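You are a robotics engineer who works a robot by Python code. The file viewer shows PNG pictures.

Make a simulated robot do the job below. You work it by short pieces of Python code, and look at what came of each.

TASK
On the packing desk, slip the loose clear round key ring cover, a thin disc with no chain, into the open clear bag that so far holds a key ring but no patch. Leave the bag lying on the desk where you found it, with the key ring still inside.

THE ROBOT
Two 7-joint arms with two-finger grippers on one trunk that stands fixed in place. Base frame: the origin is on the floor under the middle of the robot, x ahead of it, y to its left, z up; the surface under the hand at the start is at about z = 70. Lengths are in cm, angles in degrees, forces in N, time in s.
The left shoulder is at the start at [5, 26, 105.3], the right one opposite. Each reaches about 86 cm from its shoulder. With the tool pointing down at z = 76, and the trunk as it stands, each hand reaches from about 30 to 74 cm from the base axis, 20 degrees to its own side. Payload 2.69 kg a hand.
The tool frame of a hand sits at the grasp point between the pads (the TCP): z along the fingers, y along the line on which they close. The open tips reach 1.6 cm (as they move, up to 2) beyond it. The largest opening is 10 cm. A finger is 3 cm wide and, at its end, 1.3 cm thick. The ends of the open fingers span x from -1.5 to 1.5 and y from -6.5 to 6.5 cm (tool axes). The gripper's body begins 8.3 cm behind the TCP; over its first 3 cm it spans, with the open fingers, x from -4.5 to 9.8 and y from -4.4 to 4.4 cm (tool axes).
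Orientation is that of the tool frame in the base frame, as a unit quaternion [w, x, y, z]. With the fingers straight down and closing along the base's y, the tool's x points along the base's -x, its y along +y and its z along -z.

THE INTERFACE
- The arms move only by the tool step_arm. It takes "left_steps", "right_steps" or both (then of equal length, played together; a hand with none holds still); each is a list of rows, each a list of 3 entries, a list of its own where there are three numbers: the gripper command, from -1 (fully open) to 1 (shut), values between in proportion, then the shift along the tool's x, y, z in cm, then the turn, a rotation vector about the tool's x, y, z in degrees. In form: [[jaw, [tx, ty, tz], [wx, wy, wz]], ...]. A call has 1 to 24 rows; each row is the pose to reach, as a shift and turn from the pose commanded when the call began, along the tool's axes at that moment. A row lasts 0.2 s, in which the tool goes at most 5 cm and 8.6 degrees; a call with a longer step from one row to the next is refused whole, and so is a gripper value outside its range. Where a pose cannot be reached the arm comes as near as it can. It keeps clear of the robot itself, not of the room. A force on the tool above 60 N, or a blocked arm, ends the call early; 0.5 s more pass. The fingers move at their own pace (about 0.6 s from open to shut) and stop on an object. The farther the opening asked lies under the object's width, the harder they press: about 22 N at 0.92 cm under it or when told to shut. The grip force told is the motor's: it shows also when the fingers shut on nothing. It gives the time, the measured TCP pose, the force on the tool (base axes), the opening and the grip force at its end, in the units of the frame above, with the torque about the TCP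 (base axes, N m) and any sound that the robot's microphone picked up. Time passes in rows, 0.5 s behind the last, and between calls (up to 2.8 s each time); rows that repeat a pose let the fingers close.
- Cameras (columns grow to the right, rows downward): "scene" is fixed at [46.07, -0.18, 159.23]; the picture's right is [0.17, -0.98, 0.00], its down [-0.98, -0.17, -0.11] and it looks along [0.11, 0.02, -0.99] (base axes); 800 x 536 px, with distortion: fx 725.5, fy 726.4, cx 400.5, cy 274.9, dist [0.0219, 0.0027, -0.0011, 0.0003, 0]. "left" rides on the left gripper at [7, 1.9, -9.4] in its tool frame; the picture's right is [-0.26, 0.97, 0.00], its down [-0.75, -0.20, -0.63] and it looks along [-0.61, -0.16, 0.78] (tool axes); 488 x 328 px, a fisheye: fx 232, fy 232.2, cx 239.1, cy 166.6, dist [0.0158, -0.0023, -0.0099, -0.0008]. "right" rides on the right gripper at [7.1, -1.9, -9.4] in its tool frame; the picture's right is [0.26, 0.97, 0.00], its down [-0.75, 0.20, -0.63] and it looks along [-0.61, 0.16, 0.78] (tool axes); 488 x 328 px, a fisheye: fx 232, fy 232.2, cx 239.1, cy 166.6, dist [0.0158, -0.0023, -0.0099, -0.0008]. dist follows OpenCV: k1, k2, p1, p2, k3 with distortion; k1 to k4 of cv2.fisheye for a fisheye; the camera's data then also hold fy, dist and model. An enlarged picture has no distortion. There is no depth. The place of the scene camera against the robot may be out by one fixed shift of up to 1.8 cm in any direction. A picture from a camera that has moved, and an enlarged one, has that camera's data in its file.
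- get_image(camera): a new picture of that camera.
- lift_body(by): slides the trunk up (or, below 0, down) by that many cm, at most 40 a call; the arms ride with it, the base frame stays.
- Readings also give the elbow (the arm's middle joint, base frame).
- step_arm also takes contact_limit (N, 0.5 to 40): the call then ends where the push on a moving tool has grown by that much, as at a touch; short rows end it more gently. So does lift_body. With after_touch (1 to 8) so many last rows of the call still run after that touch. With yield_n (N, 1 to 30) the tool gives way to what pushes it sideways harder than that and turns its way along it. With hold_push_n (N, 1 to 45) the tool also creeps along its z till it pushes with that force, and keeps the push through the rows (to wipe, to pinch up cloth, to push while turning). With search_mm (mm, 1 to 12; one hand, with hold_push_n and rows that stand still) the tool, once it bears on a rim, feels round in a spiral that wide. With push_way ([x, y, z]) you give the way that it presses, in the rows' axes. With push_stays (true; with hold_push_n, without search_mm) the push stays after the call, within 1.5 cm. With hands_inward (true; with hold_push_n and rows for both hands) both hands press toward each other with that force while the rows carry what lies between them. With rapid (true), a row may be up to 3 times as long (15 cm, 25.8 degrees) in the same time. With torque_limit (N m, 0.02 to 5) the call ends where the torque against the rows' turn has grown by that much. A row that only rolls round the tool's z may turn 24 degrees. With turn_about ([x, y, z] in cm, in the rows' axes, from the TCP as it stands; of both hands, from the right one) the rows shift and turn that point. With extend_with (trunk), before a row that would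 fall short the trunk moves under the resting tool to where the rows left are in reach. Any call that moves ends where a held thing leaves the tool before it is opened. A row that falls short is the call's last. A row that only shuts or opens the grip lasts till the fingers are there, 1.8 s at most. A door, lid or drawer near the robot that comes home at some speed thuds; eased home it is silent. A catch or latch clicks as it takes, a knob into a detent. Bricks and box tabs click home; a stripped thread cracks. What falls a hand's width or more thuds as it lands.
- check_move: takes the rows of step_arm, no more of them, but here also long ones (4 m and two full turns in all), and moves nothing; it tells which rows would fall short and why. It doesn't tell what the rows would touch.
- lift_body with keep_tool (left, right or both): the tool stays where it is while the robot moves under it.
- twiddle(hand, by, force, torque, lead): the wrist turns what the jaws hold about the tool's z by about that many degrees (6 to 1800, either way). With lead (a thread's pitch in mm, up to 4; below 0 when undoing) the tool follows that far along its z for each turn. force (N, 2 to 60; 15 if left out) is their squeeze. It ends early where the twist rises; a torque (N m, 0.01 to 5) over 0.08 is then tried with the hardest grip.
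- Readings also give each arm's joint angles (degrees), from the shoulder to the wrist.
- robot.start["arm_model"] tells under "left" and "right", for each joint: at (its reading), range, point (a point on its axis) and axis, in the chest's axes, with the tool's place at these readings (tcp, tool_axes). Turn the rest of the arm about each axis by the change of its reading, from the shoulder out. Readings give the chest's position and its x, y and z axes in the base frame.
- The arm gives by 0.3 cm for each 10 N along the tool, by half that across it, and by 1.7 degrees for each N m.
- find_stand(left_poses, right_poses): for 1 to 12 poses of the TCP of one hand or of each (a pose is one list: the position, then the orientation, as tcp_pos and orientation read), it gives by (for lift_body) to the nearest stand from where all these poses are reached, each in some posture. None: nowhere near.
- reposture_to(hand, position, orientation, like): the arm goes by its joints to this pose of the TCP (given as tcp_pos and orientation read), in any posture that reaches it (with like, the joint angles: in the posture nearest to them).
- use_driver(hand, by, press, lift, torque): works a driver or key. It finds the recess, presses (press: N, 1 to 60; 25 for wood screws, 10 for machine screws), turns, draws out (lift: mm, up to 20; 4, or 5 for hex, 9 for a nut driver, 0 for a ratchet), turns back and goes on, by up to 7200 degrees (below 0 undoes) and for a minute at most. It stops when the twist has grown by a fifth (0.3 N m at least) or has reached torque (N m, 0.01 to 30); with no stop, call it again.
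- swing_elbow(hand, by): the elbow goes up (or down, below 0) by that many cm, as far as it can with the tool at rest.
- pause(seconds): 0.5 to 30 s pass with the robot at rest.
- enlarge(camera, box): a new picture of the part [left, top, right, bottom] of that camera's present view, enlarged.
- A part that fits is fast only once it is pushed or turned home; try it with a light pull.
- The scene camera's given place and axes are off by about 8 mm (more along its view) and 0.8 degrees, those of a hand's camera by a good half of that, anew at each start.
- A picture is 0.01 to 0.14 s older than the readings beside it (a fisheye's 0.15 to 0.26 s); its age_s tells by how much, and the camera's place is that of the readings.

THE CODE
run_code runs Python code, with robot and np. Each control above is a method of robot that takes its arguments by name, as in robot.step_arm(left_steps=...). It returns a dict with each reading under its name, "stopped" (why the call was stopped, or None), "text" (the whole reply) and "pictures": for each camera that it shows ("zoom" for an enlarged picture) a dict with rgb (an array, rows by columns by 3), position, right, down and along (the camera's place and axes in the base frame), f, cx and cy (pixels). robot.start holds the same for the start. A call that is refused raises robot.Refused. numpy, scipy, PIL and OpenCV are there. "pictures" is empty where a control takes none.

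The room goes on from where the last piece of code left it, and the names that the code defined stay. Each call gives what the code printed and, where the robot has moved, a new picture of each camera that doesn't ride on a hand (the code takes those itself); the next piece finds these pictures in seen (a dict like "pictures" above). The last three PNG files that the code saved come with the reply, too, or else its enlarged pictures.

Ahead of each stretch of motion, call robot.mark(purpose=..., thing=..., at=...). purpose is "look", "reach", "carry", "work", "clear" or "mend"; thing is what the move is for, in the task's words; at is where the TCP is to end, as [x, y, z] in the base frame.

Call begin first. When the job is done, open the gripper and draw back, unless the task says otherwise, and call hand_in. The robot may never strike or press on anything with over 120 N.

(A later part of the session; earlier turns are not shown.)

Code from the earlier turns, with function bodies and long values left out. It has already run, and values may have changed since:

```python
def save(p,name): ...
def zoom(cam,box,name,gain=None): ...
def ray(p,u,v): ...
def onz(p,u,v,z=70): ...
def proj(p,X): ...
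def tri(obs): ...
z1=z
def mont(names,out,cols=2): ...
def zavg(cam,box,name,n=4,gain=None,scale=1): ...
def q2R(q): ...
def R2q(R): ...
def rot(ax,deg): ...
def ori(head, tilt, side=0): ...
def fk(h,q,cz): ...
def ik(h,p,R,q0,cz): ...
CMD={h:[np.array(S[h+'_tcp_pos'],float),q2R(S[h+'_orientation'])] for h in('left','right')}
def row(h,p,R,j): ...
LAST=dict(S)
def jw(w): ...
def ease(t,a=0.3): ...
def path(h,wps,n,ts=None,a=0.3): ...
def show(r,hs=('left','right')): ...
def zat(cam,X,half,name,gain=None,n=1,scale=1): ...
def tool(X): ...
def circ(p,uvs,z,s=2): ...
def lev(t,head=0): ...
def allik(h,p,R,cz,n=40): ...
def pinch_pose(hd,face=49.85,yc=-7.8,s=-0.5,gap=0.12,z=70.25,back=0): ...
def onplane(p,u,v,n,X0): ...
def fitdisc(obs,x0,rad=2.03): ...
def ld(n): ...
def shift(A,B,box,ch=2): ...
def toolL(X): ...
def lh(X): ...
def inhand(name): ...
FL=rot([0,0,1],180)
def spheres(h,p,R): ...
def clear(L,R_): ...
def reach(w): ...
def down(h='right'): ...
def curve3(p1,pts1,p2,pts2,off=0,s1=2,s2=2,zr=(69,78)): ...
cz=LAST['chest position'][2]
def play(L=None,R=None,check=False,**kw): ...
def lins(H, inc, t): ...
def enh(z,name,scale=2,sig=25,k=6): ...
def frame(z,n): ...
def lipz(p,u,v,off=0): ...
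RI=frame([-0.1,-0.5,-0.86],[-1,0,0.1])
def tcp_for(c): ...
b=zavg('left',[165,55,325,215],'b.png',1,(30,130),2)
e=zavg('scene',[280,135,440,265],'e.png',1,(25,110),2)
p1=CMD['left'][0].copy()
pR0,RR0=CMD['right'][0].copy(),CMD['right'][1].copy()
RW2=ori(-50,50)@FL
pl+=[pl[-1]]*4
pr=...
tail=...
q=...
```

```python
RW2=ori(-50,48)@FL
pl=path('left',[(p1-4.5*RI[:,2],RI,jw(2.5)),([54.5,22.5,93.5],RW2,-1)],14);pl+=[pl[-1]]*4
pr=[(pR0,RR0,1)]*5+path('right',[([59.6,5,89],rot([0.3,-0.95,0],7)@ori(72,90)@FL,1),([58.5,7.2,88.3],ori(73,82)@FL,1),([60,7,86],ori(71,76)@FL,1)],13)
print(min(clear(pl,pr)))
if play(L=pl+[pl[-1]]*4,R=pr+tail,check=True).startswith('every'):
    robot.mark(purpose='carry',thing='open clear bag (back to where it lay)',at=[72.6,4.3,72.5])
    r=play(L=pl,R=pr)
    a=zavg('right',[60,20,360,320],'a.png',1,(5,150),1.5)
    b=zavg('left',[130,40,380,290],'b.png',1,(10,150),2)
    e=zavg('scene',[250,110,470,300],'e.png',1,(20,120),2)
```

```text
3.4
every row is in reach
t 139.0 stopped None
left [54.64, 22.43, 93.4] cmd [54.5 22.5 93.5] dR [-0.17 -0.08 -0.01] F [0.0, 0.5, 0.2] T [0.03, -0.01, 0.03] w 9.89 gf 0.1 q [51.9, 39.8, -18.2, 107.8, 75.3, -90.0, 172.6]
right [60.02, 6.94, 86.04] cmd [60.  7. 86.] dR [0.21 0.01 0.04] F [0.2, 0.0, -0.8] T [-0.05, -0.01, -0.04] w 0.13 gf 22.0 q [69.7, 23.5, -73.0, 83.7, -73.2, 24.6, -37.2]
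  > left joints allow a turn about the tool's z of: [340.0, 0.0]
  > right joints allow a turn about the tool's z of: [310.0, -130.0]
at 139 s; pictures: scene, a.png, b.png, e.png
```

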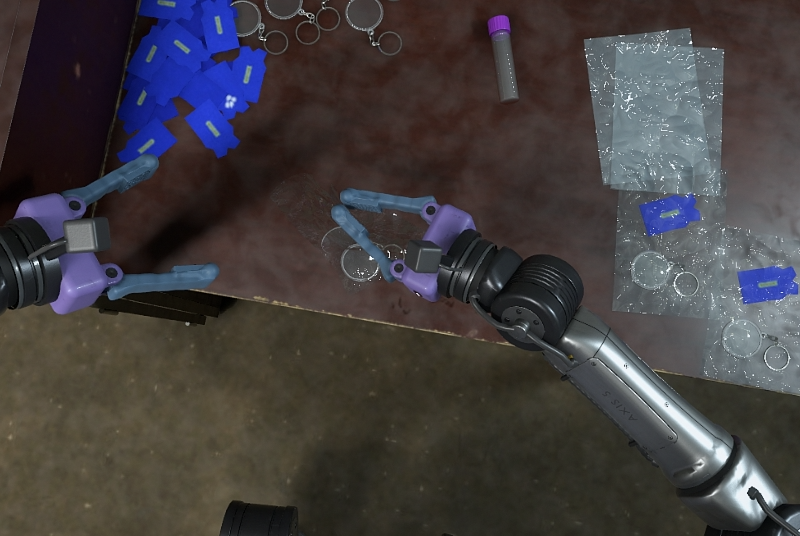

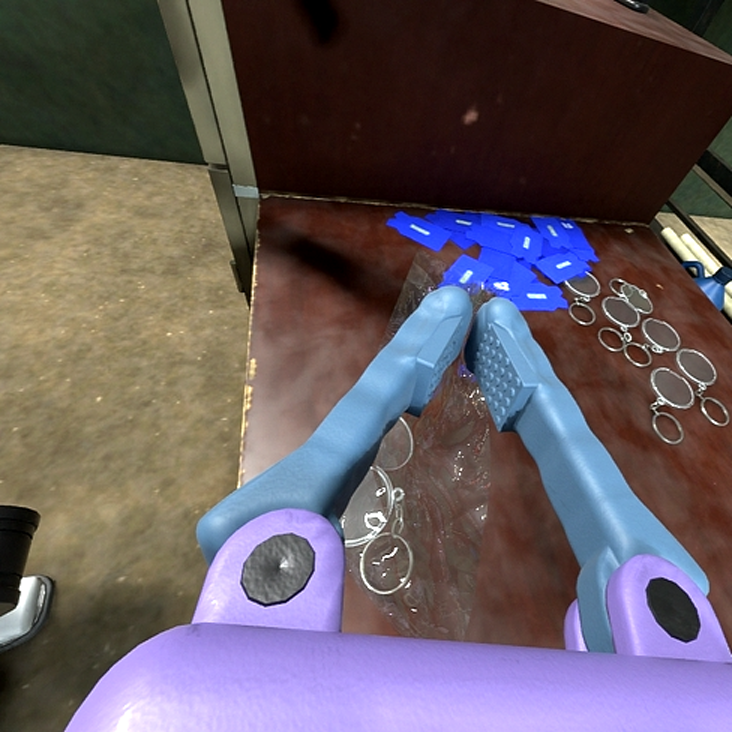

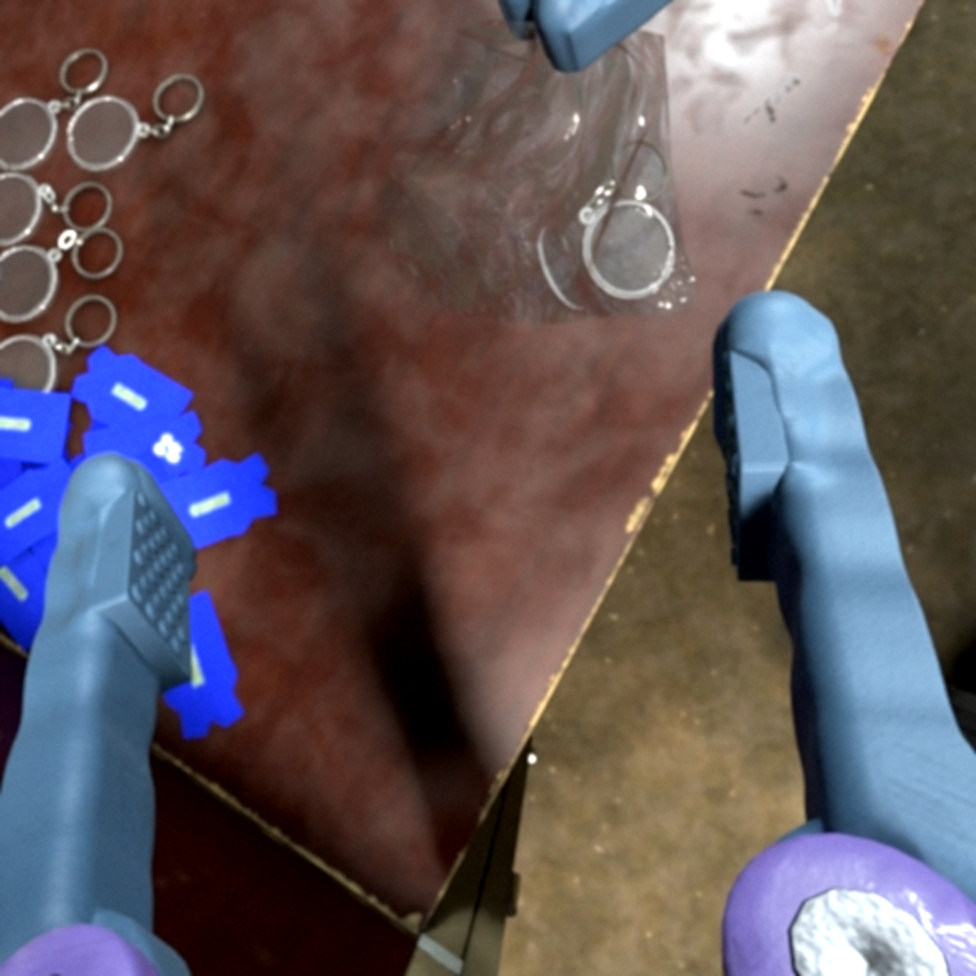

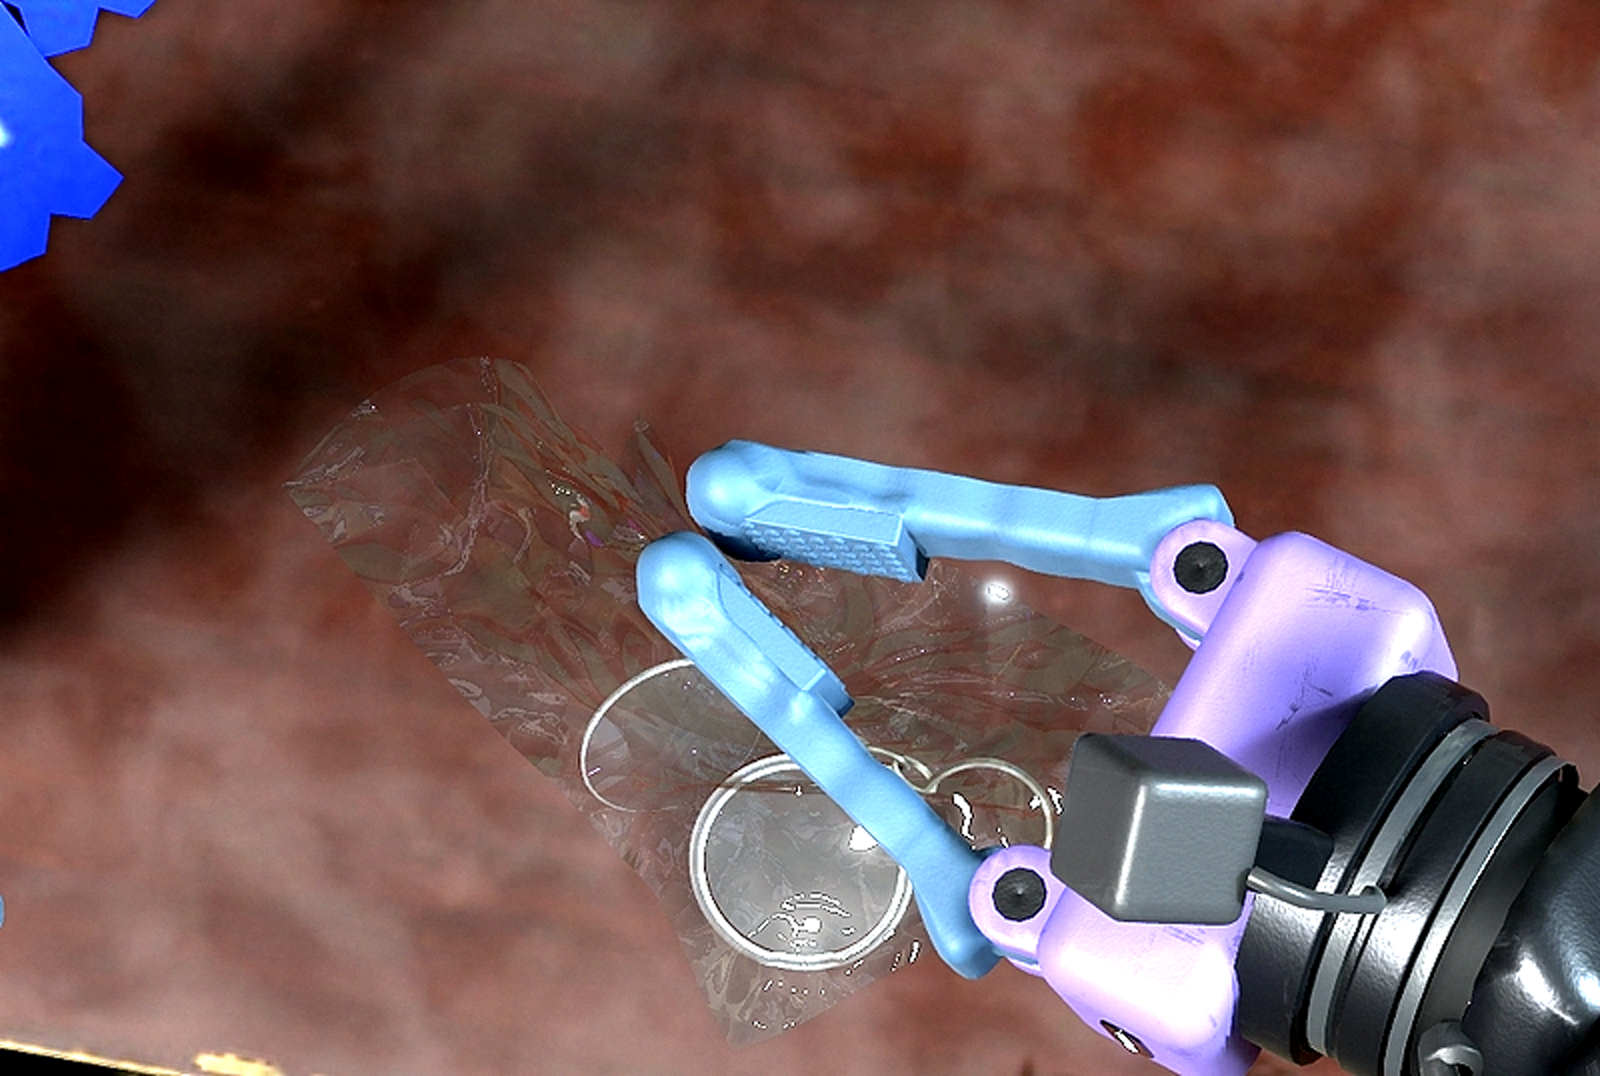

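```python
print('NL',tri([(e,730/2,1045/2),(b,695/2,308/2)]),'fob',tri([(e,803/2,860/2),(b,630/2,250/2)]))
W=[([64.5,6,83.2],ori(57,69)@FL,1),([68.4,4.8,79.6],ori(37,57)@FL,1),([71.0,4.0,75.8],ori(18,46)@FL,1),([72.2,3.6,72.5],ori(6,37)@FL,1)]
pr=path('right',W,20,a=0.25)
if play(R=pr,check=True).startswith('every'):
    r=play(R=pr)
    a=zavg('right',[60,20,360,320],'a.png',1,(5,150),1.5)
    b=zavg('left',[150,20,340,190],'b.png',1,(10,150),2)
    e=zavg('scene',[270,100,470,300],'e.png',1,(20,120),2)
```

```text
NL (array([52.47,  7.53, 70.79]), array([0.13, 0.13])) fob (array([56.51,  6.61, 71.71]), array([0.2, 0.2]))
every row is in reach
t 143.9 stopped None
right [72.15, 3.56, 72.58] cmd [72.2  3.6 72.5] dR [ 0.25 -0.   -0.24] F [-0.7, -0.1, -0.4] T [0.02, -0.03, -0.02] w 0.13 gf 22.0 q [78.4, -7.4, -84.8, 40.0, -130.1, 59.2, 50.4]
  > right joints allow a turn about the tool's z of: [130.0, -230.0]
at 146 s; pictures: scene, a.png, b.png, e.png
```

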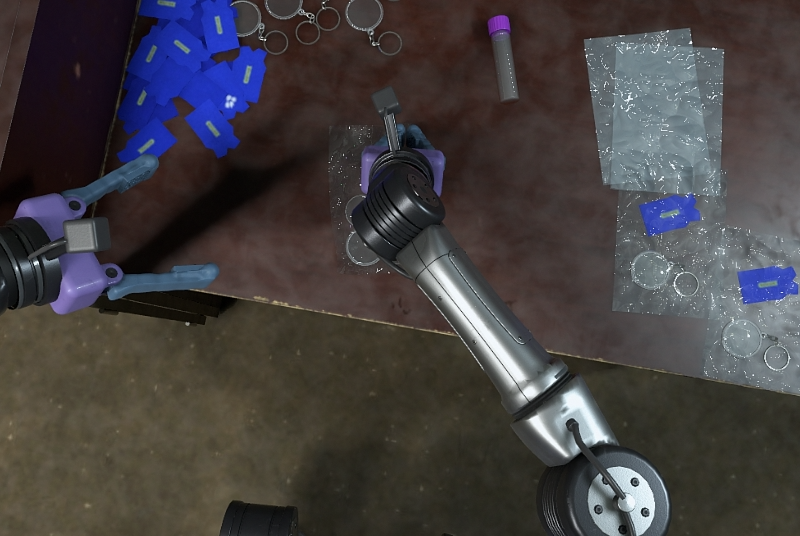

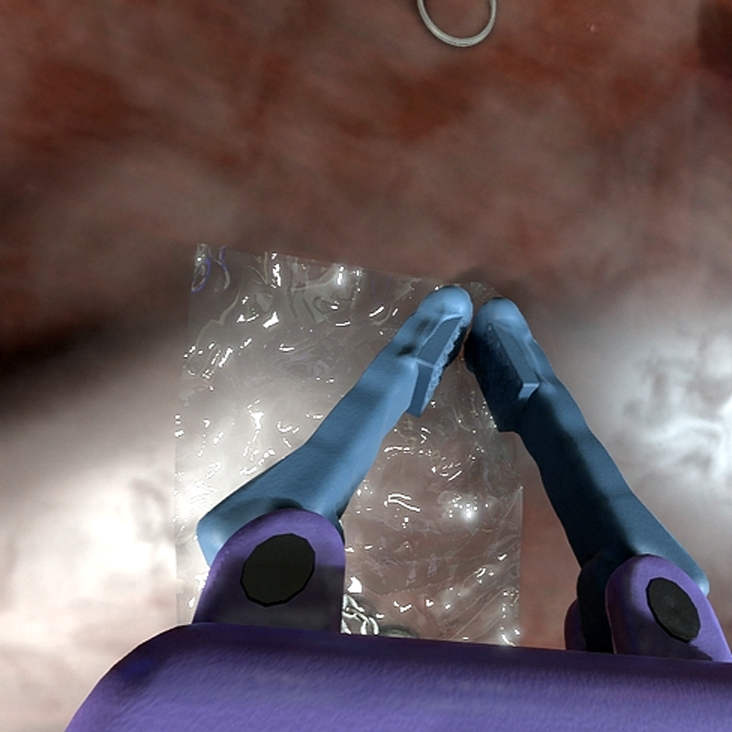

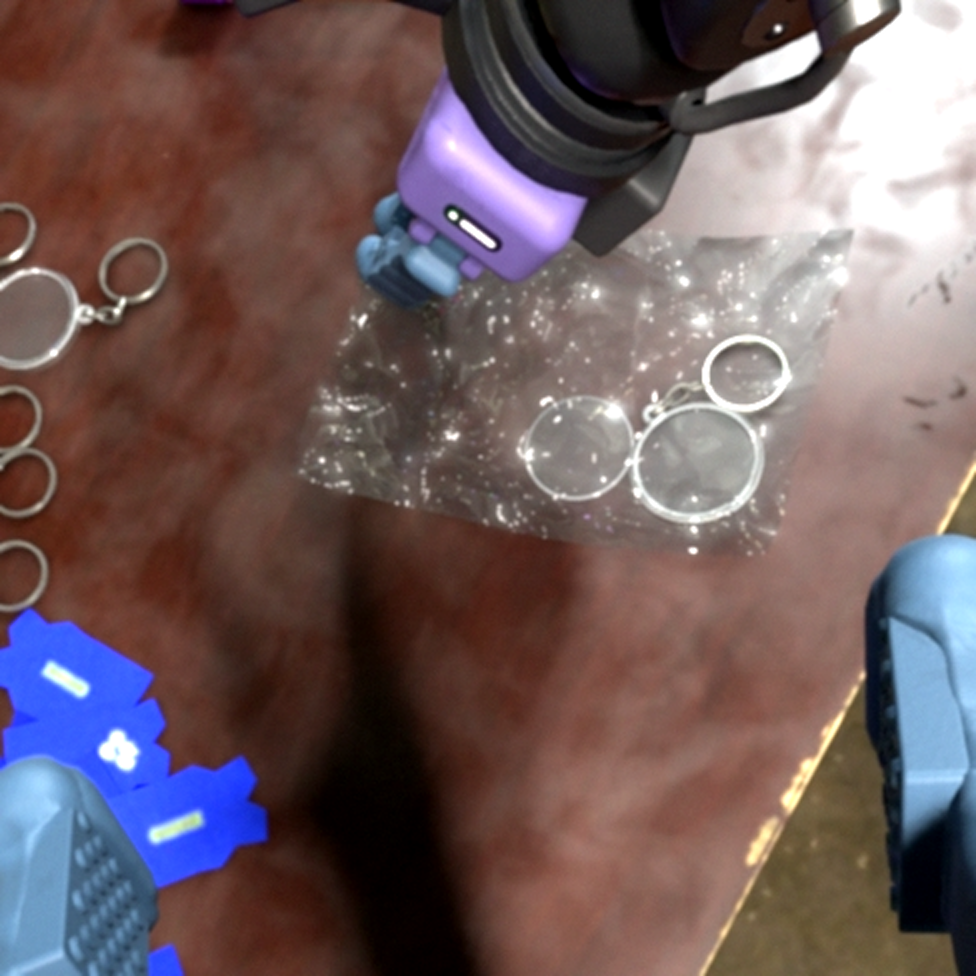

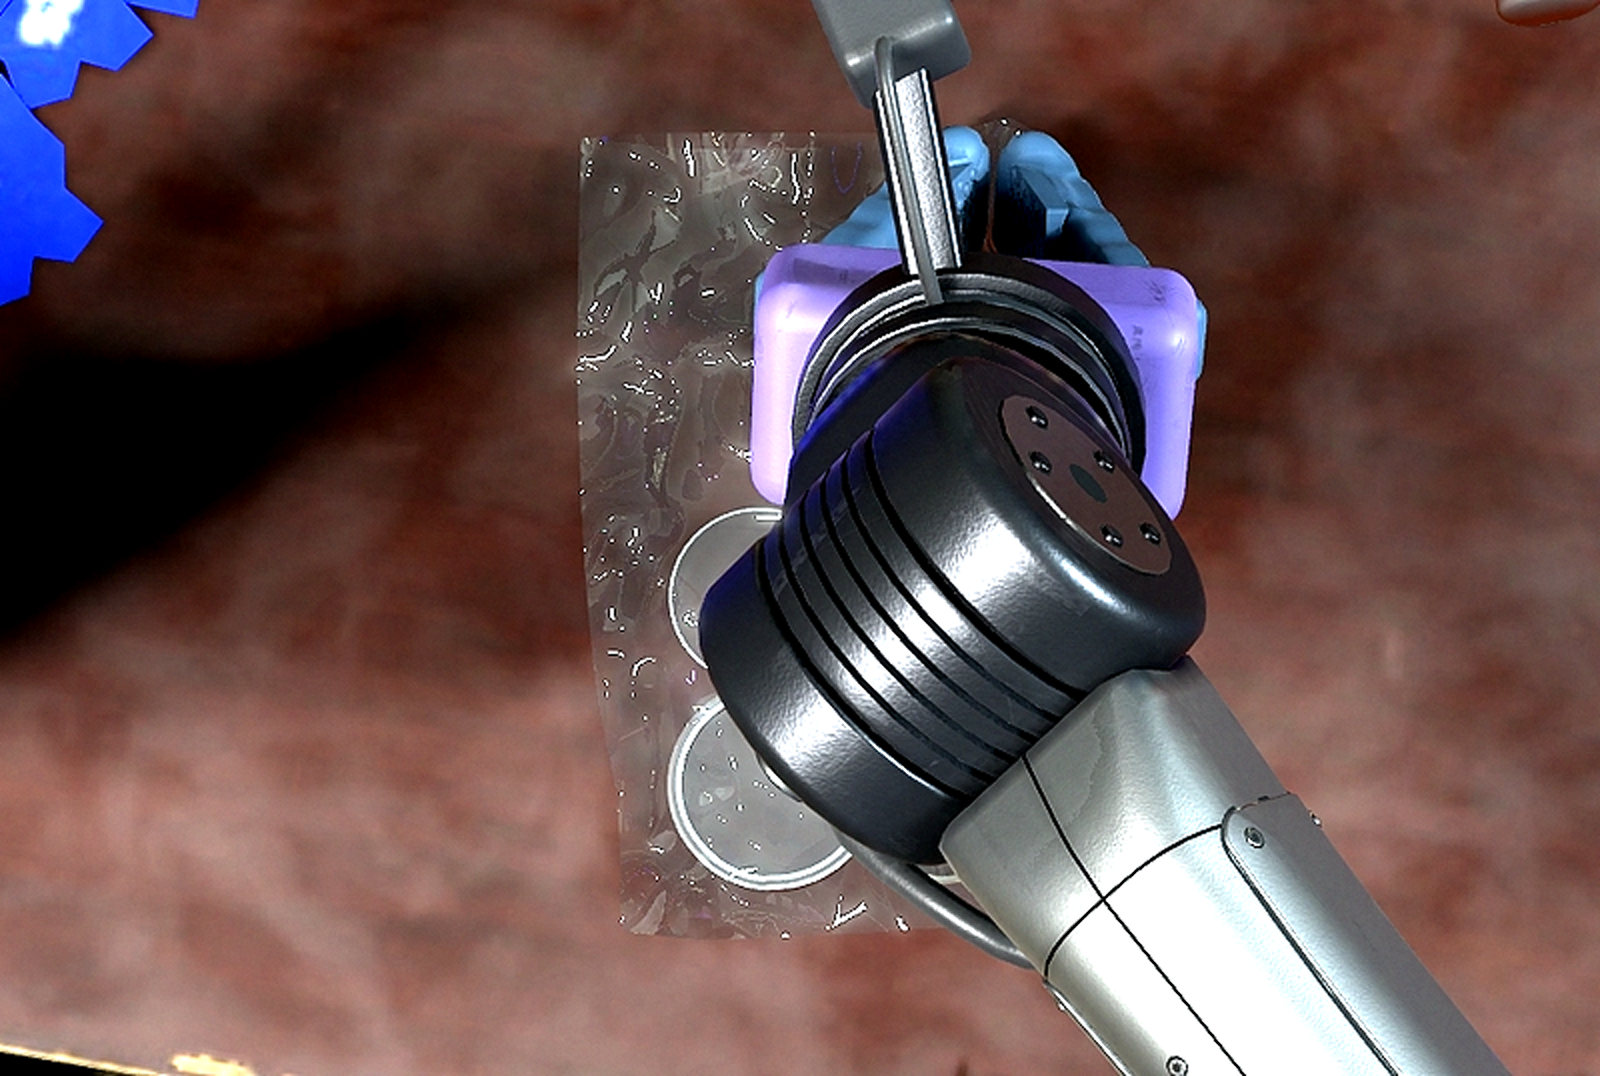

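```python
p0,R0=CMD['right'][0].copy(),CMD['right'][1].copy()
robot.mark(purpose='clear',thing='open clear bag',at=[60,-14,88])
r=play(R=[(p0+[0,-0.3,0.05],R0,jw(1.8)),(p0+[0,-0.8,0.15],R0,jw(3.5)),(p0+[0,-1.0,0.4],R0,jw(4)),(p0+[-0.3,-1.1,1.3],R0,jw(4)),(p0+[-0.8,-1.4,2.8],R0,jw(4.5)),(p0+[-1.3,-2,4.3],R0,jw(5.5))])
b=zavg('left',[150,20,340,190],'b.png',1,(10,150),2)
a=zavg('right',[60,20,360,320],'a.png',1,(5,150),1.5)
```

```text
t 148.4 stopped None
right [70.7, 1.66, 76.77] cmd [70.9  1.6 76.8] dR [ 0.12 -0.26 -0.16] F [-0.2, -0.5, 0.2] T [0.0, 0.0, -0.01] w 5.5 gf 0.0 q [81.5, 0.2, -83.9, 53.6, -129.6, 65.5, 53.7]
  > right joints allow a turn about the tool's z of: [130.0, -230.0]
at 148 s; pictures: scene, b.png, a.png
```

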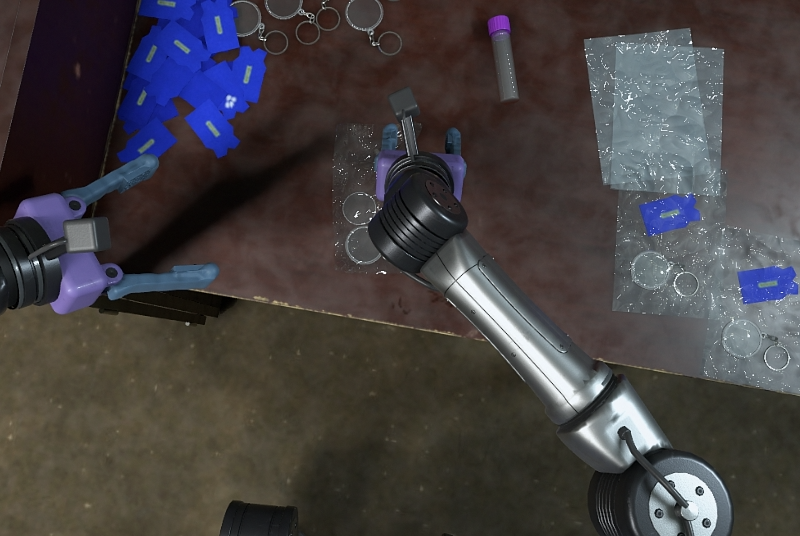

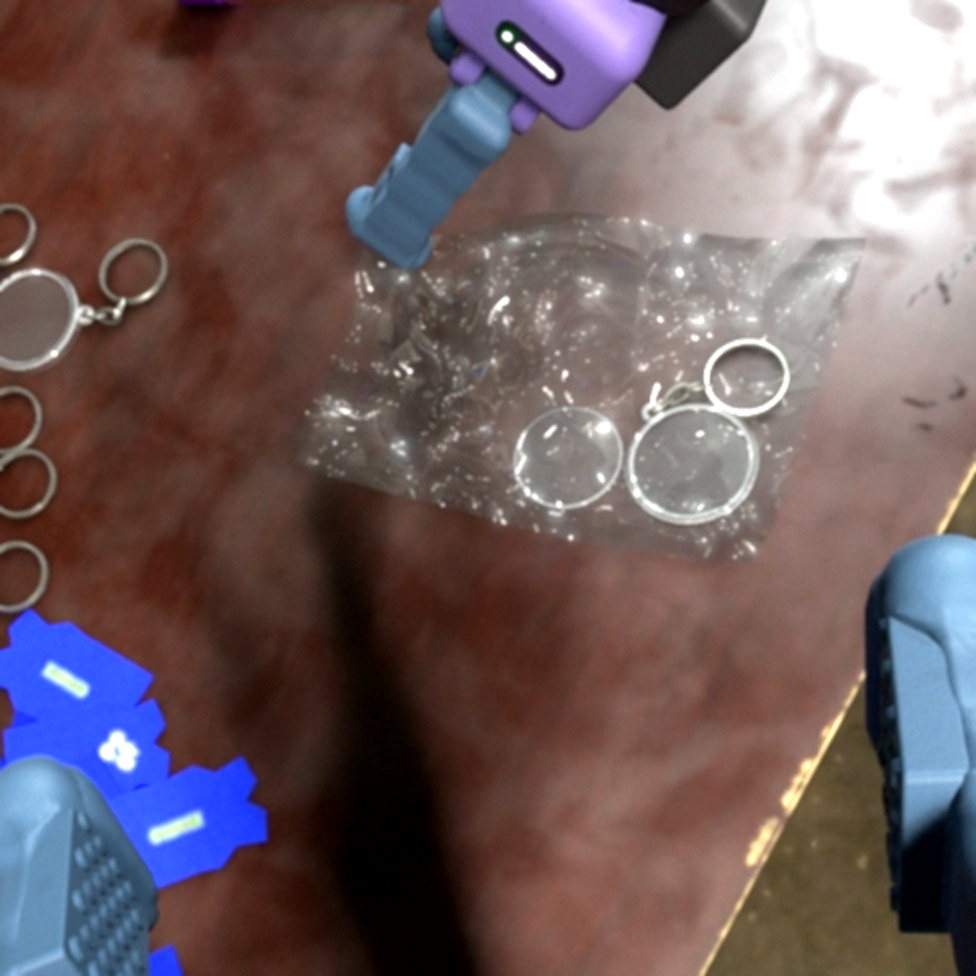

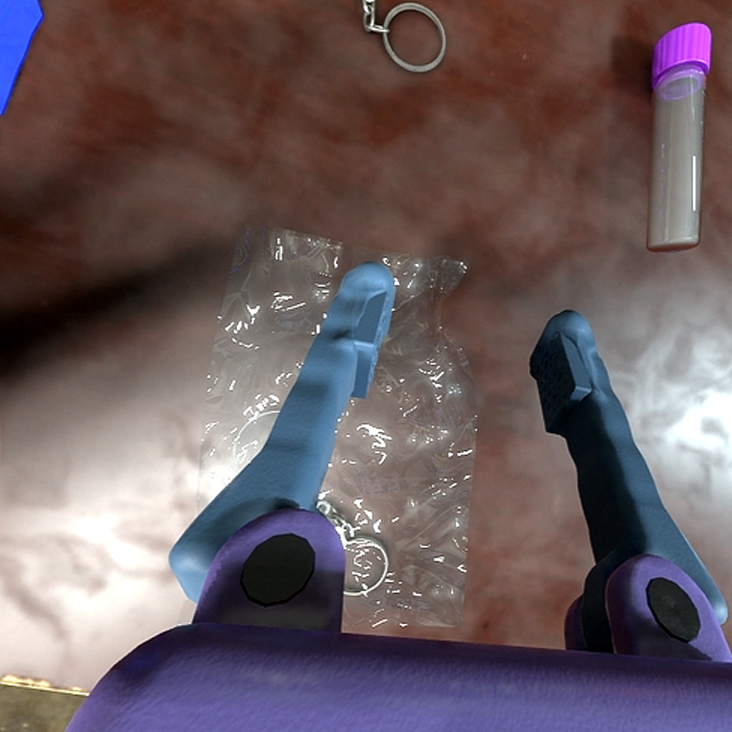

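```python
pr=path('right',[([62,-16,90],ori(10,28)@FL,-1)],10)
if play(R=pr,check=True).startswith('every'):
    robot.mark(purpose='clear',thing='open clear bag',at=[62,-16,90])
    r=play(R=pr)
    e=zavg('scene',[290,100,500,300],'e.png',1,(15,140),2)
    b=zavg('left',[170,30,330,170],'b.png',1,(10,150),2)
    a=zat('right',[65,5,70.5],70,'a.png',gain=(5,150),scale=2)
```

```text
every row is in reach
t 150.8 stopped None
right [61.81, -16.18, 89.84] cmd [ 62. -16.  90.] dR [ 0.13 -0.12 -0.03] F [0.3, -0.3, 0.0] T [0.01, -0.02, 0.0] w 9.83 gf 0.0 q [91.0, 33.1, -75.0, 89.4, -109.3, 85.5, 44.6]
  > right joints allow a turn about the tool's z of: [130.0, -220.0]
at 151 s; pictures: scene, e.png, b.png, a.png
```

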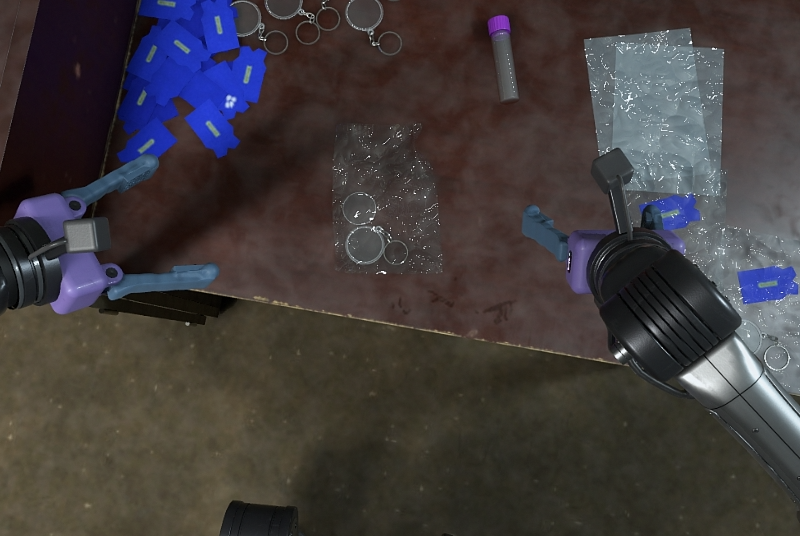

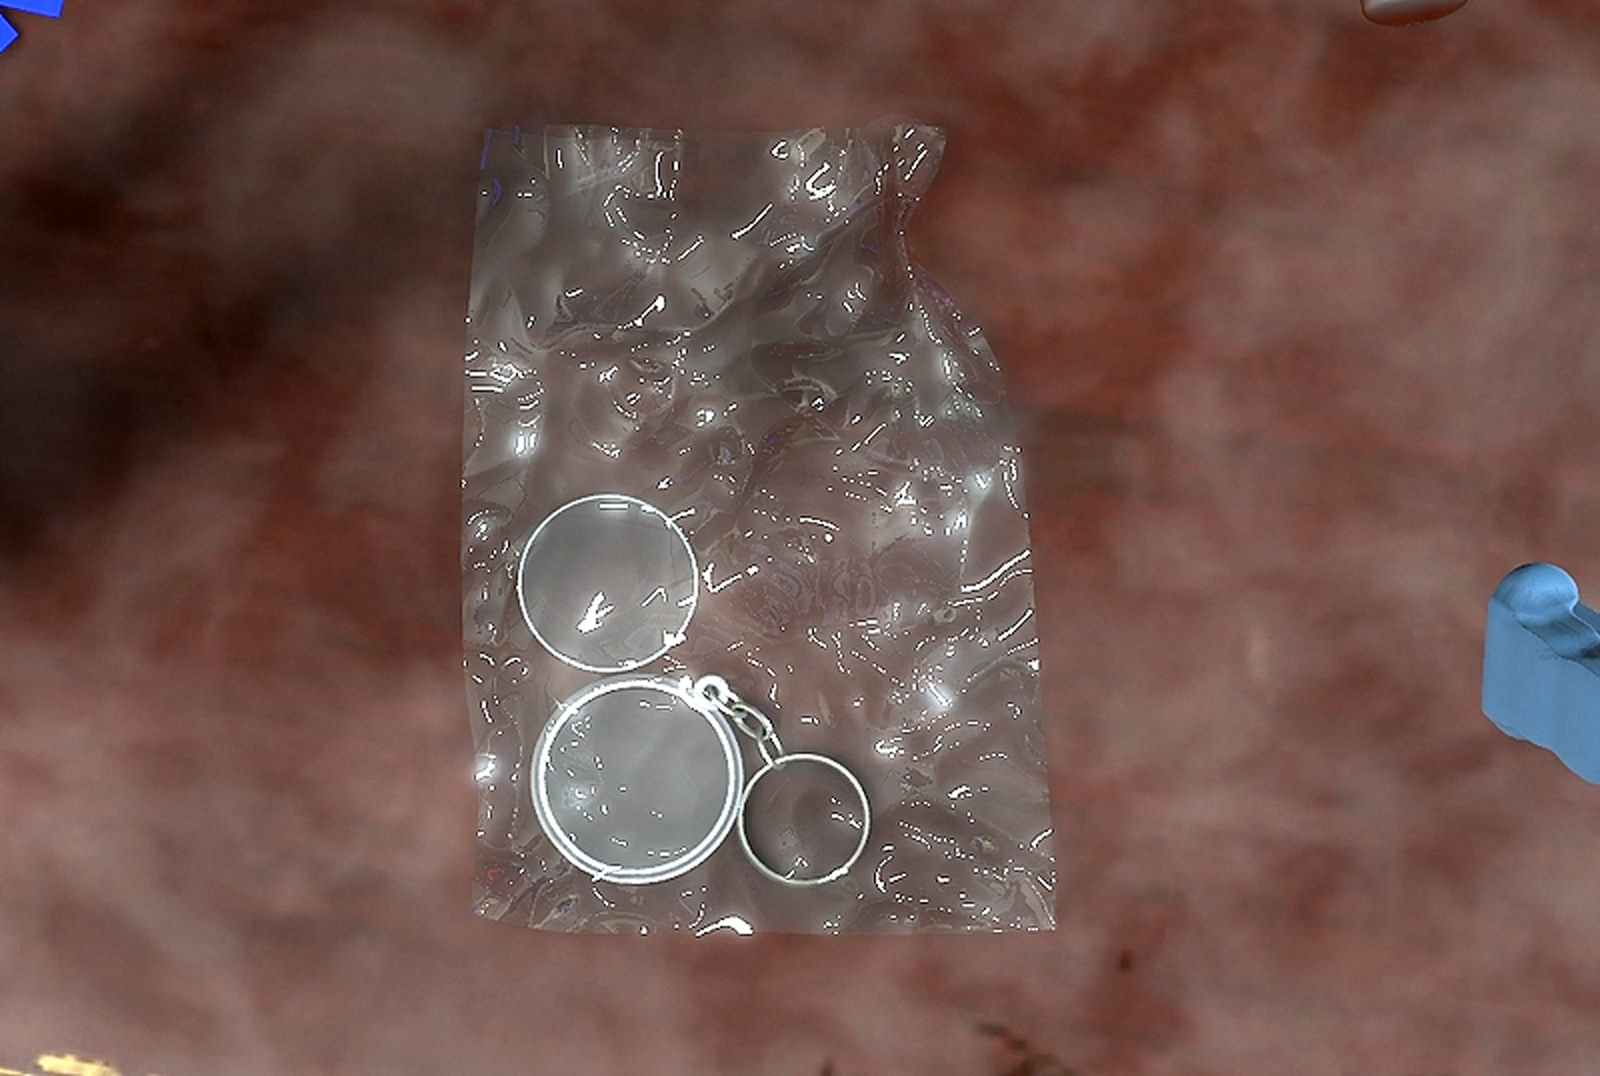

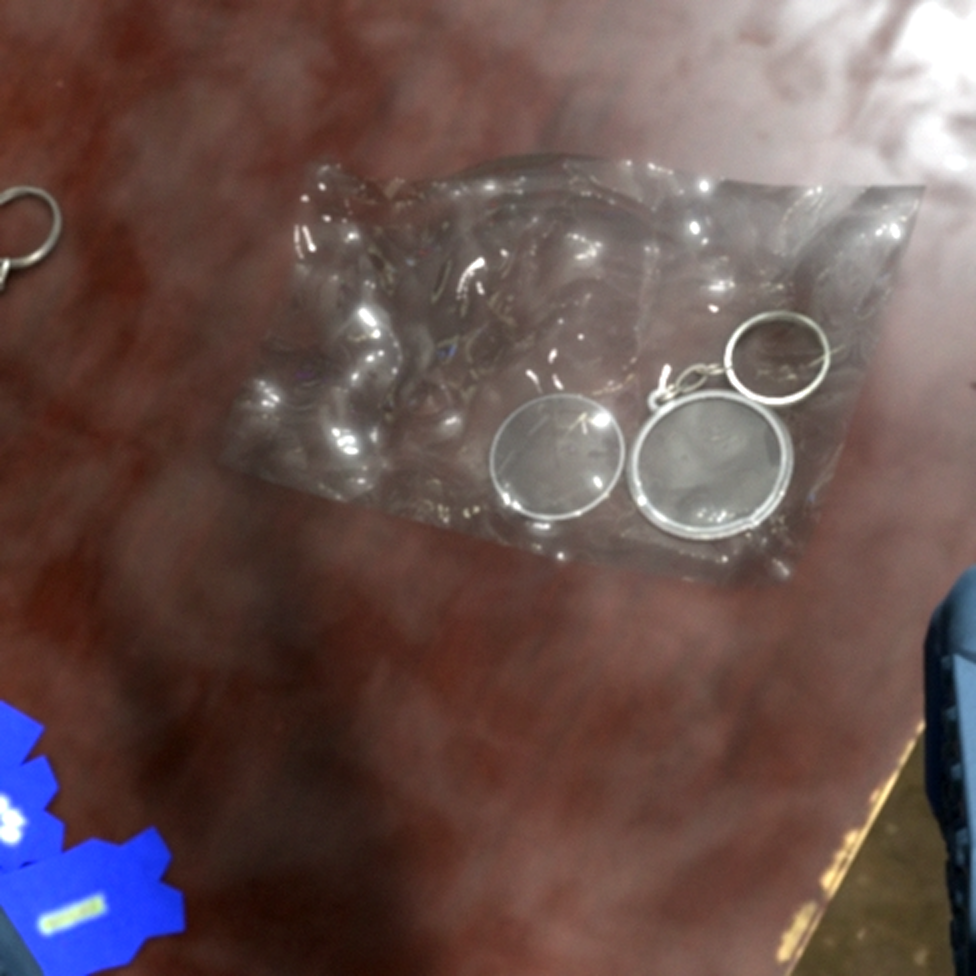

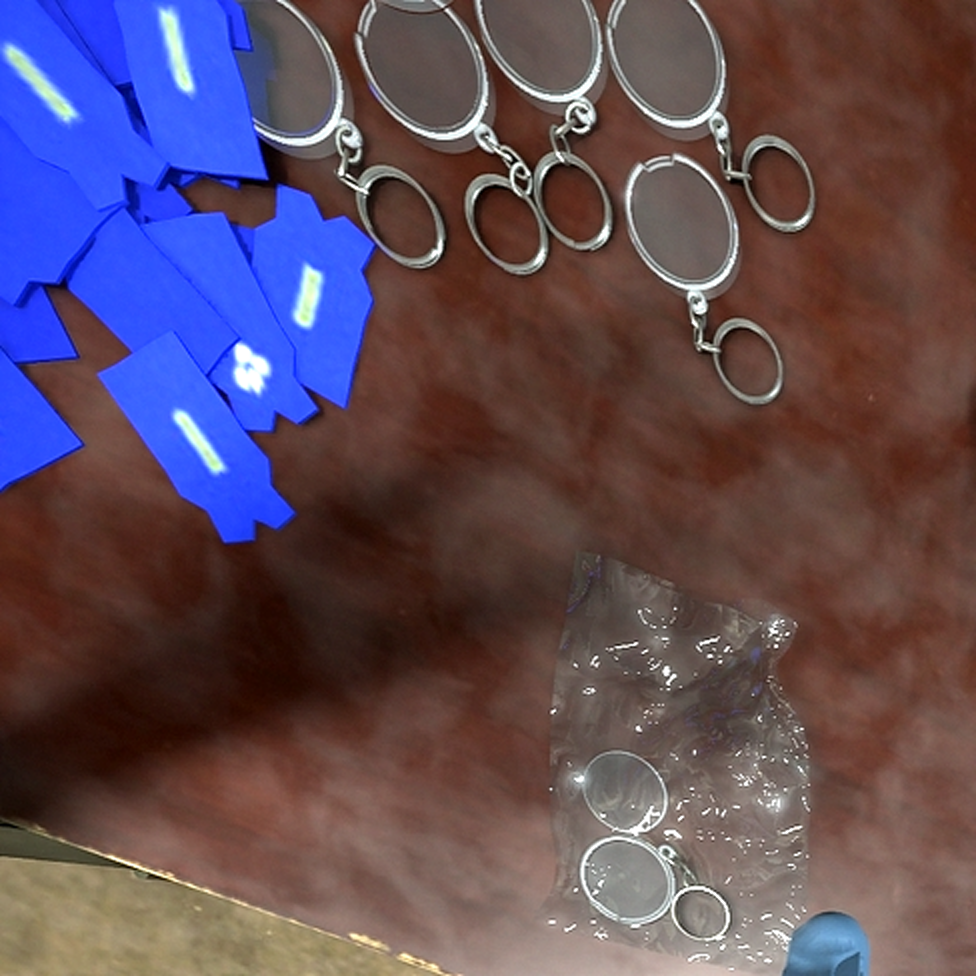

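```python
old=np.array([onz(z1,*uv,70.4) for uv in[(204,49),(493,64),(475,484),(179,468)]])
new=np.array([onz(e,u/2,v/2,70.4) for u,v in[(483,127),(946,127),(1056,930),(472,915)]])
print('corner shifts',new-old,'centre',(new-old).mean(0))
hd=lambda P:np.degrees(np.arctan2(*((P[0]+P[1]-P[2]-P[3])[[1,0]])))
print('heading',hd(old),hd(new))
print('disc',tri([(e,608/2,582/2),(b,557/2,457/2),(a,626/2,792/2)]),'depth',np.linalg.norm(onz(e,608/2,582/2,70.4)-onz(e,608/2,128/2,70.4)))
print('fob shift',onz(e,638/2,780/2,70.5)-onz(z1,265,368,70.5))
print('FR corner',tri([(e,946/2,127/2),(b,322/2,165/2),(a,799/2,623/2)]),'pleat',tri([(e,900/2,235/2),(b,390/2,185/2),(a,768/2,672/2)]))
```

```text
corner shifts [[-0.39 -1.86  0.  ]
 [-0.14  0.93  0.  ]
 [ 1.28 -2.24  0.  ]
 [ 0.93 -2.48  0.  ]] centre [ 0.42 -1.41  0.  ]
heading 7.3131229984971 13.576058235389723
disc (array([63.35,  7.85, 69.83]), array([0.34, 0.22, 0.15])) depth 10.81721064812623
fob shift [-0.58 -2.63  0.  ]
FR corner (array([75.34,  2.02, 70.12]), array([0.31, 0.11, 0.25])) pleat (array([72.24,  2.43, 70.99]), array([0.49, 0.19, 0.38]))
at 151 s; pictures: none, as the robot has not moved
```

Request:
hand_in()

```text
Handed in.
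```

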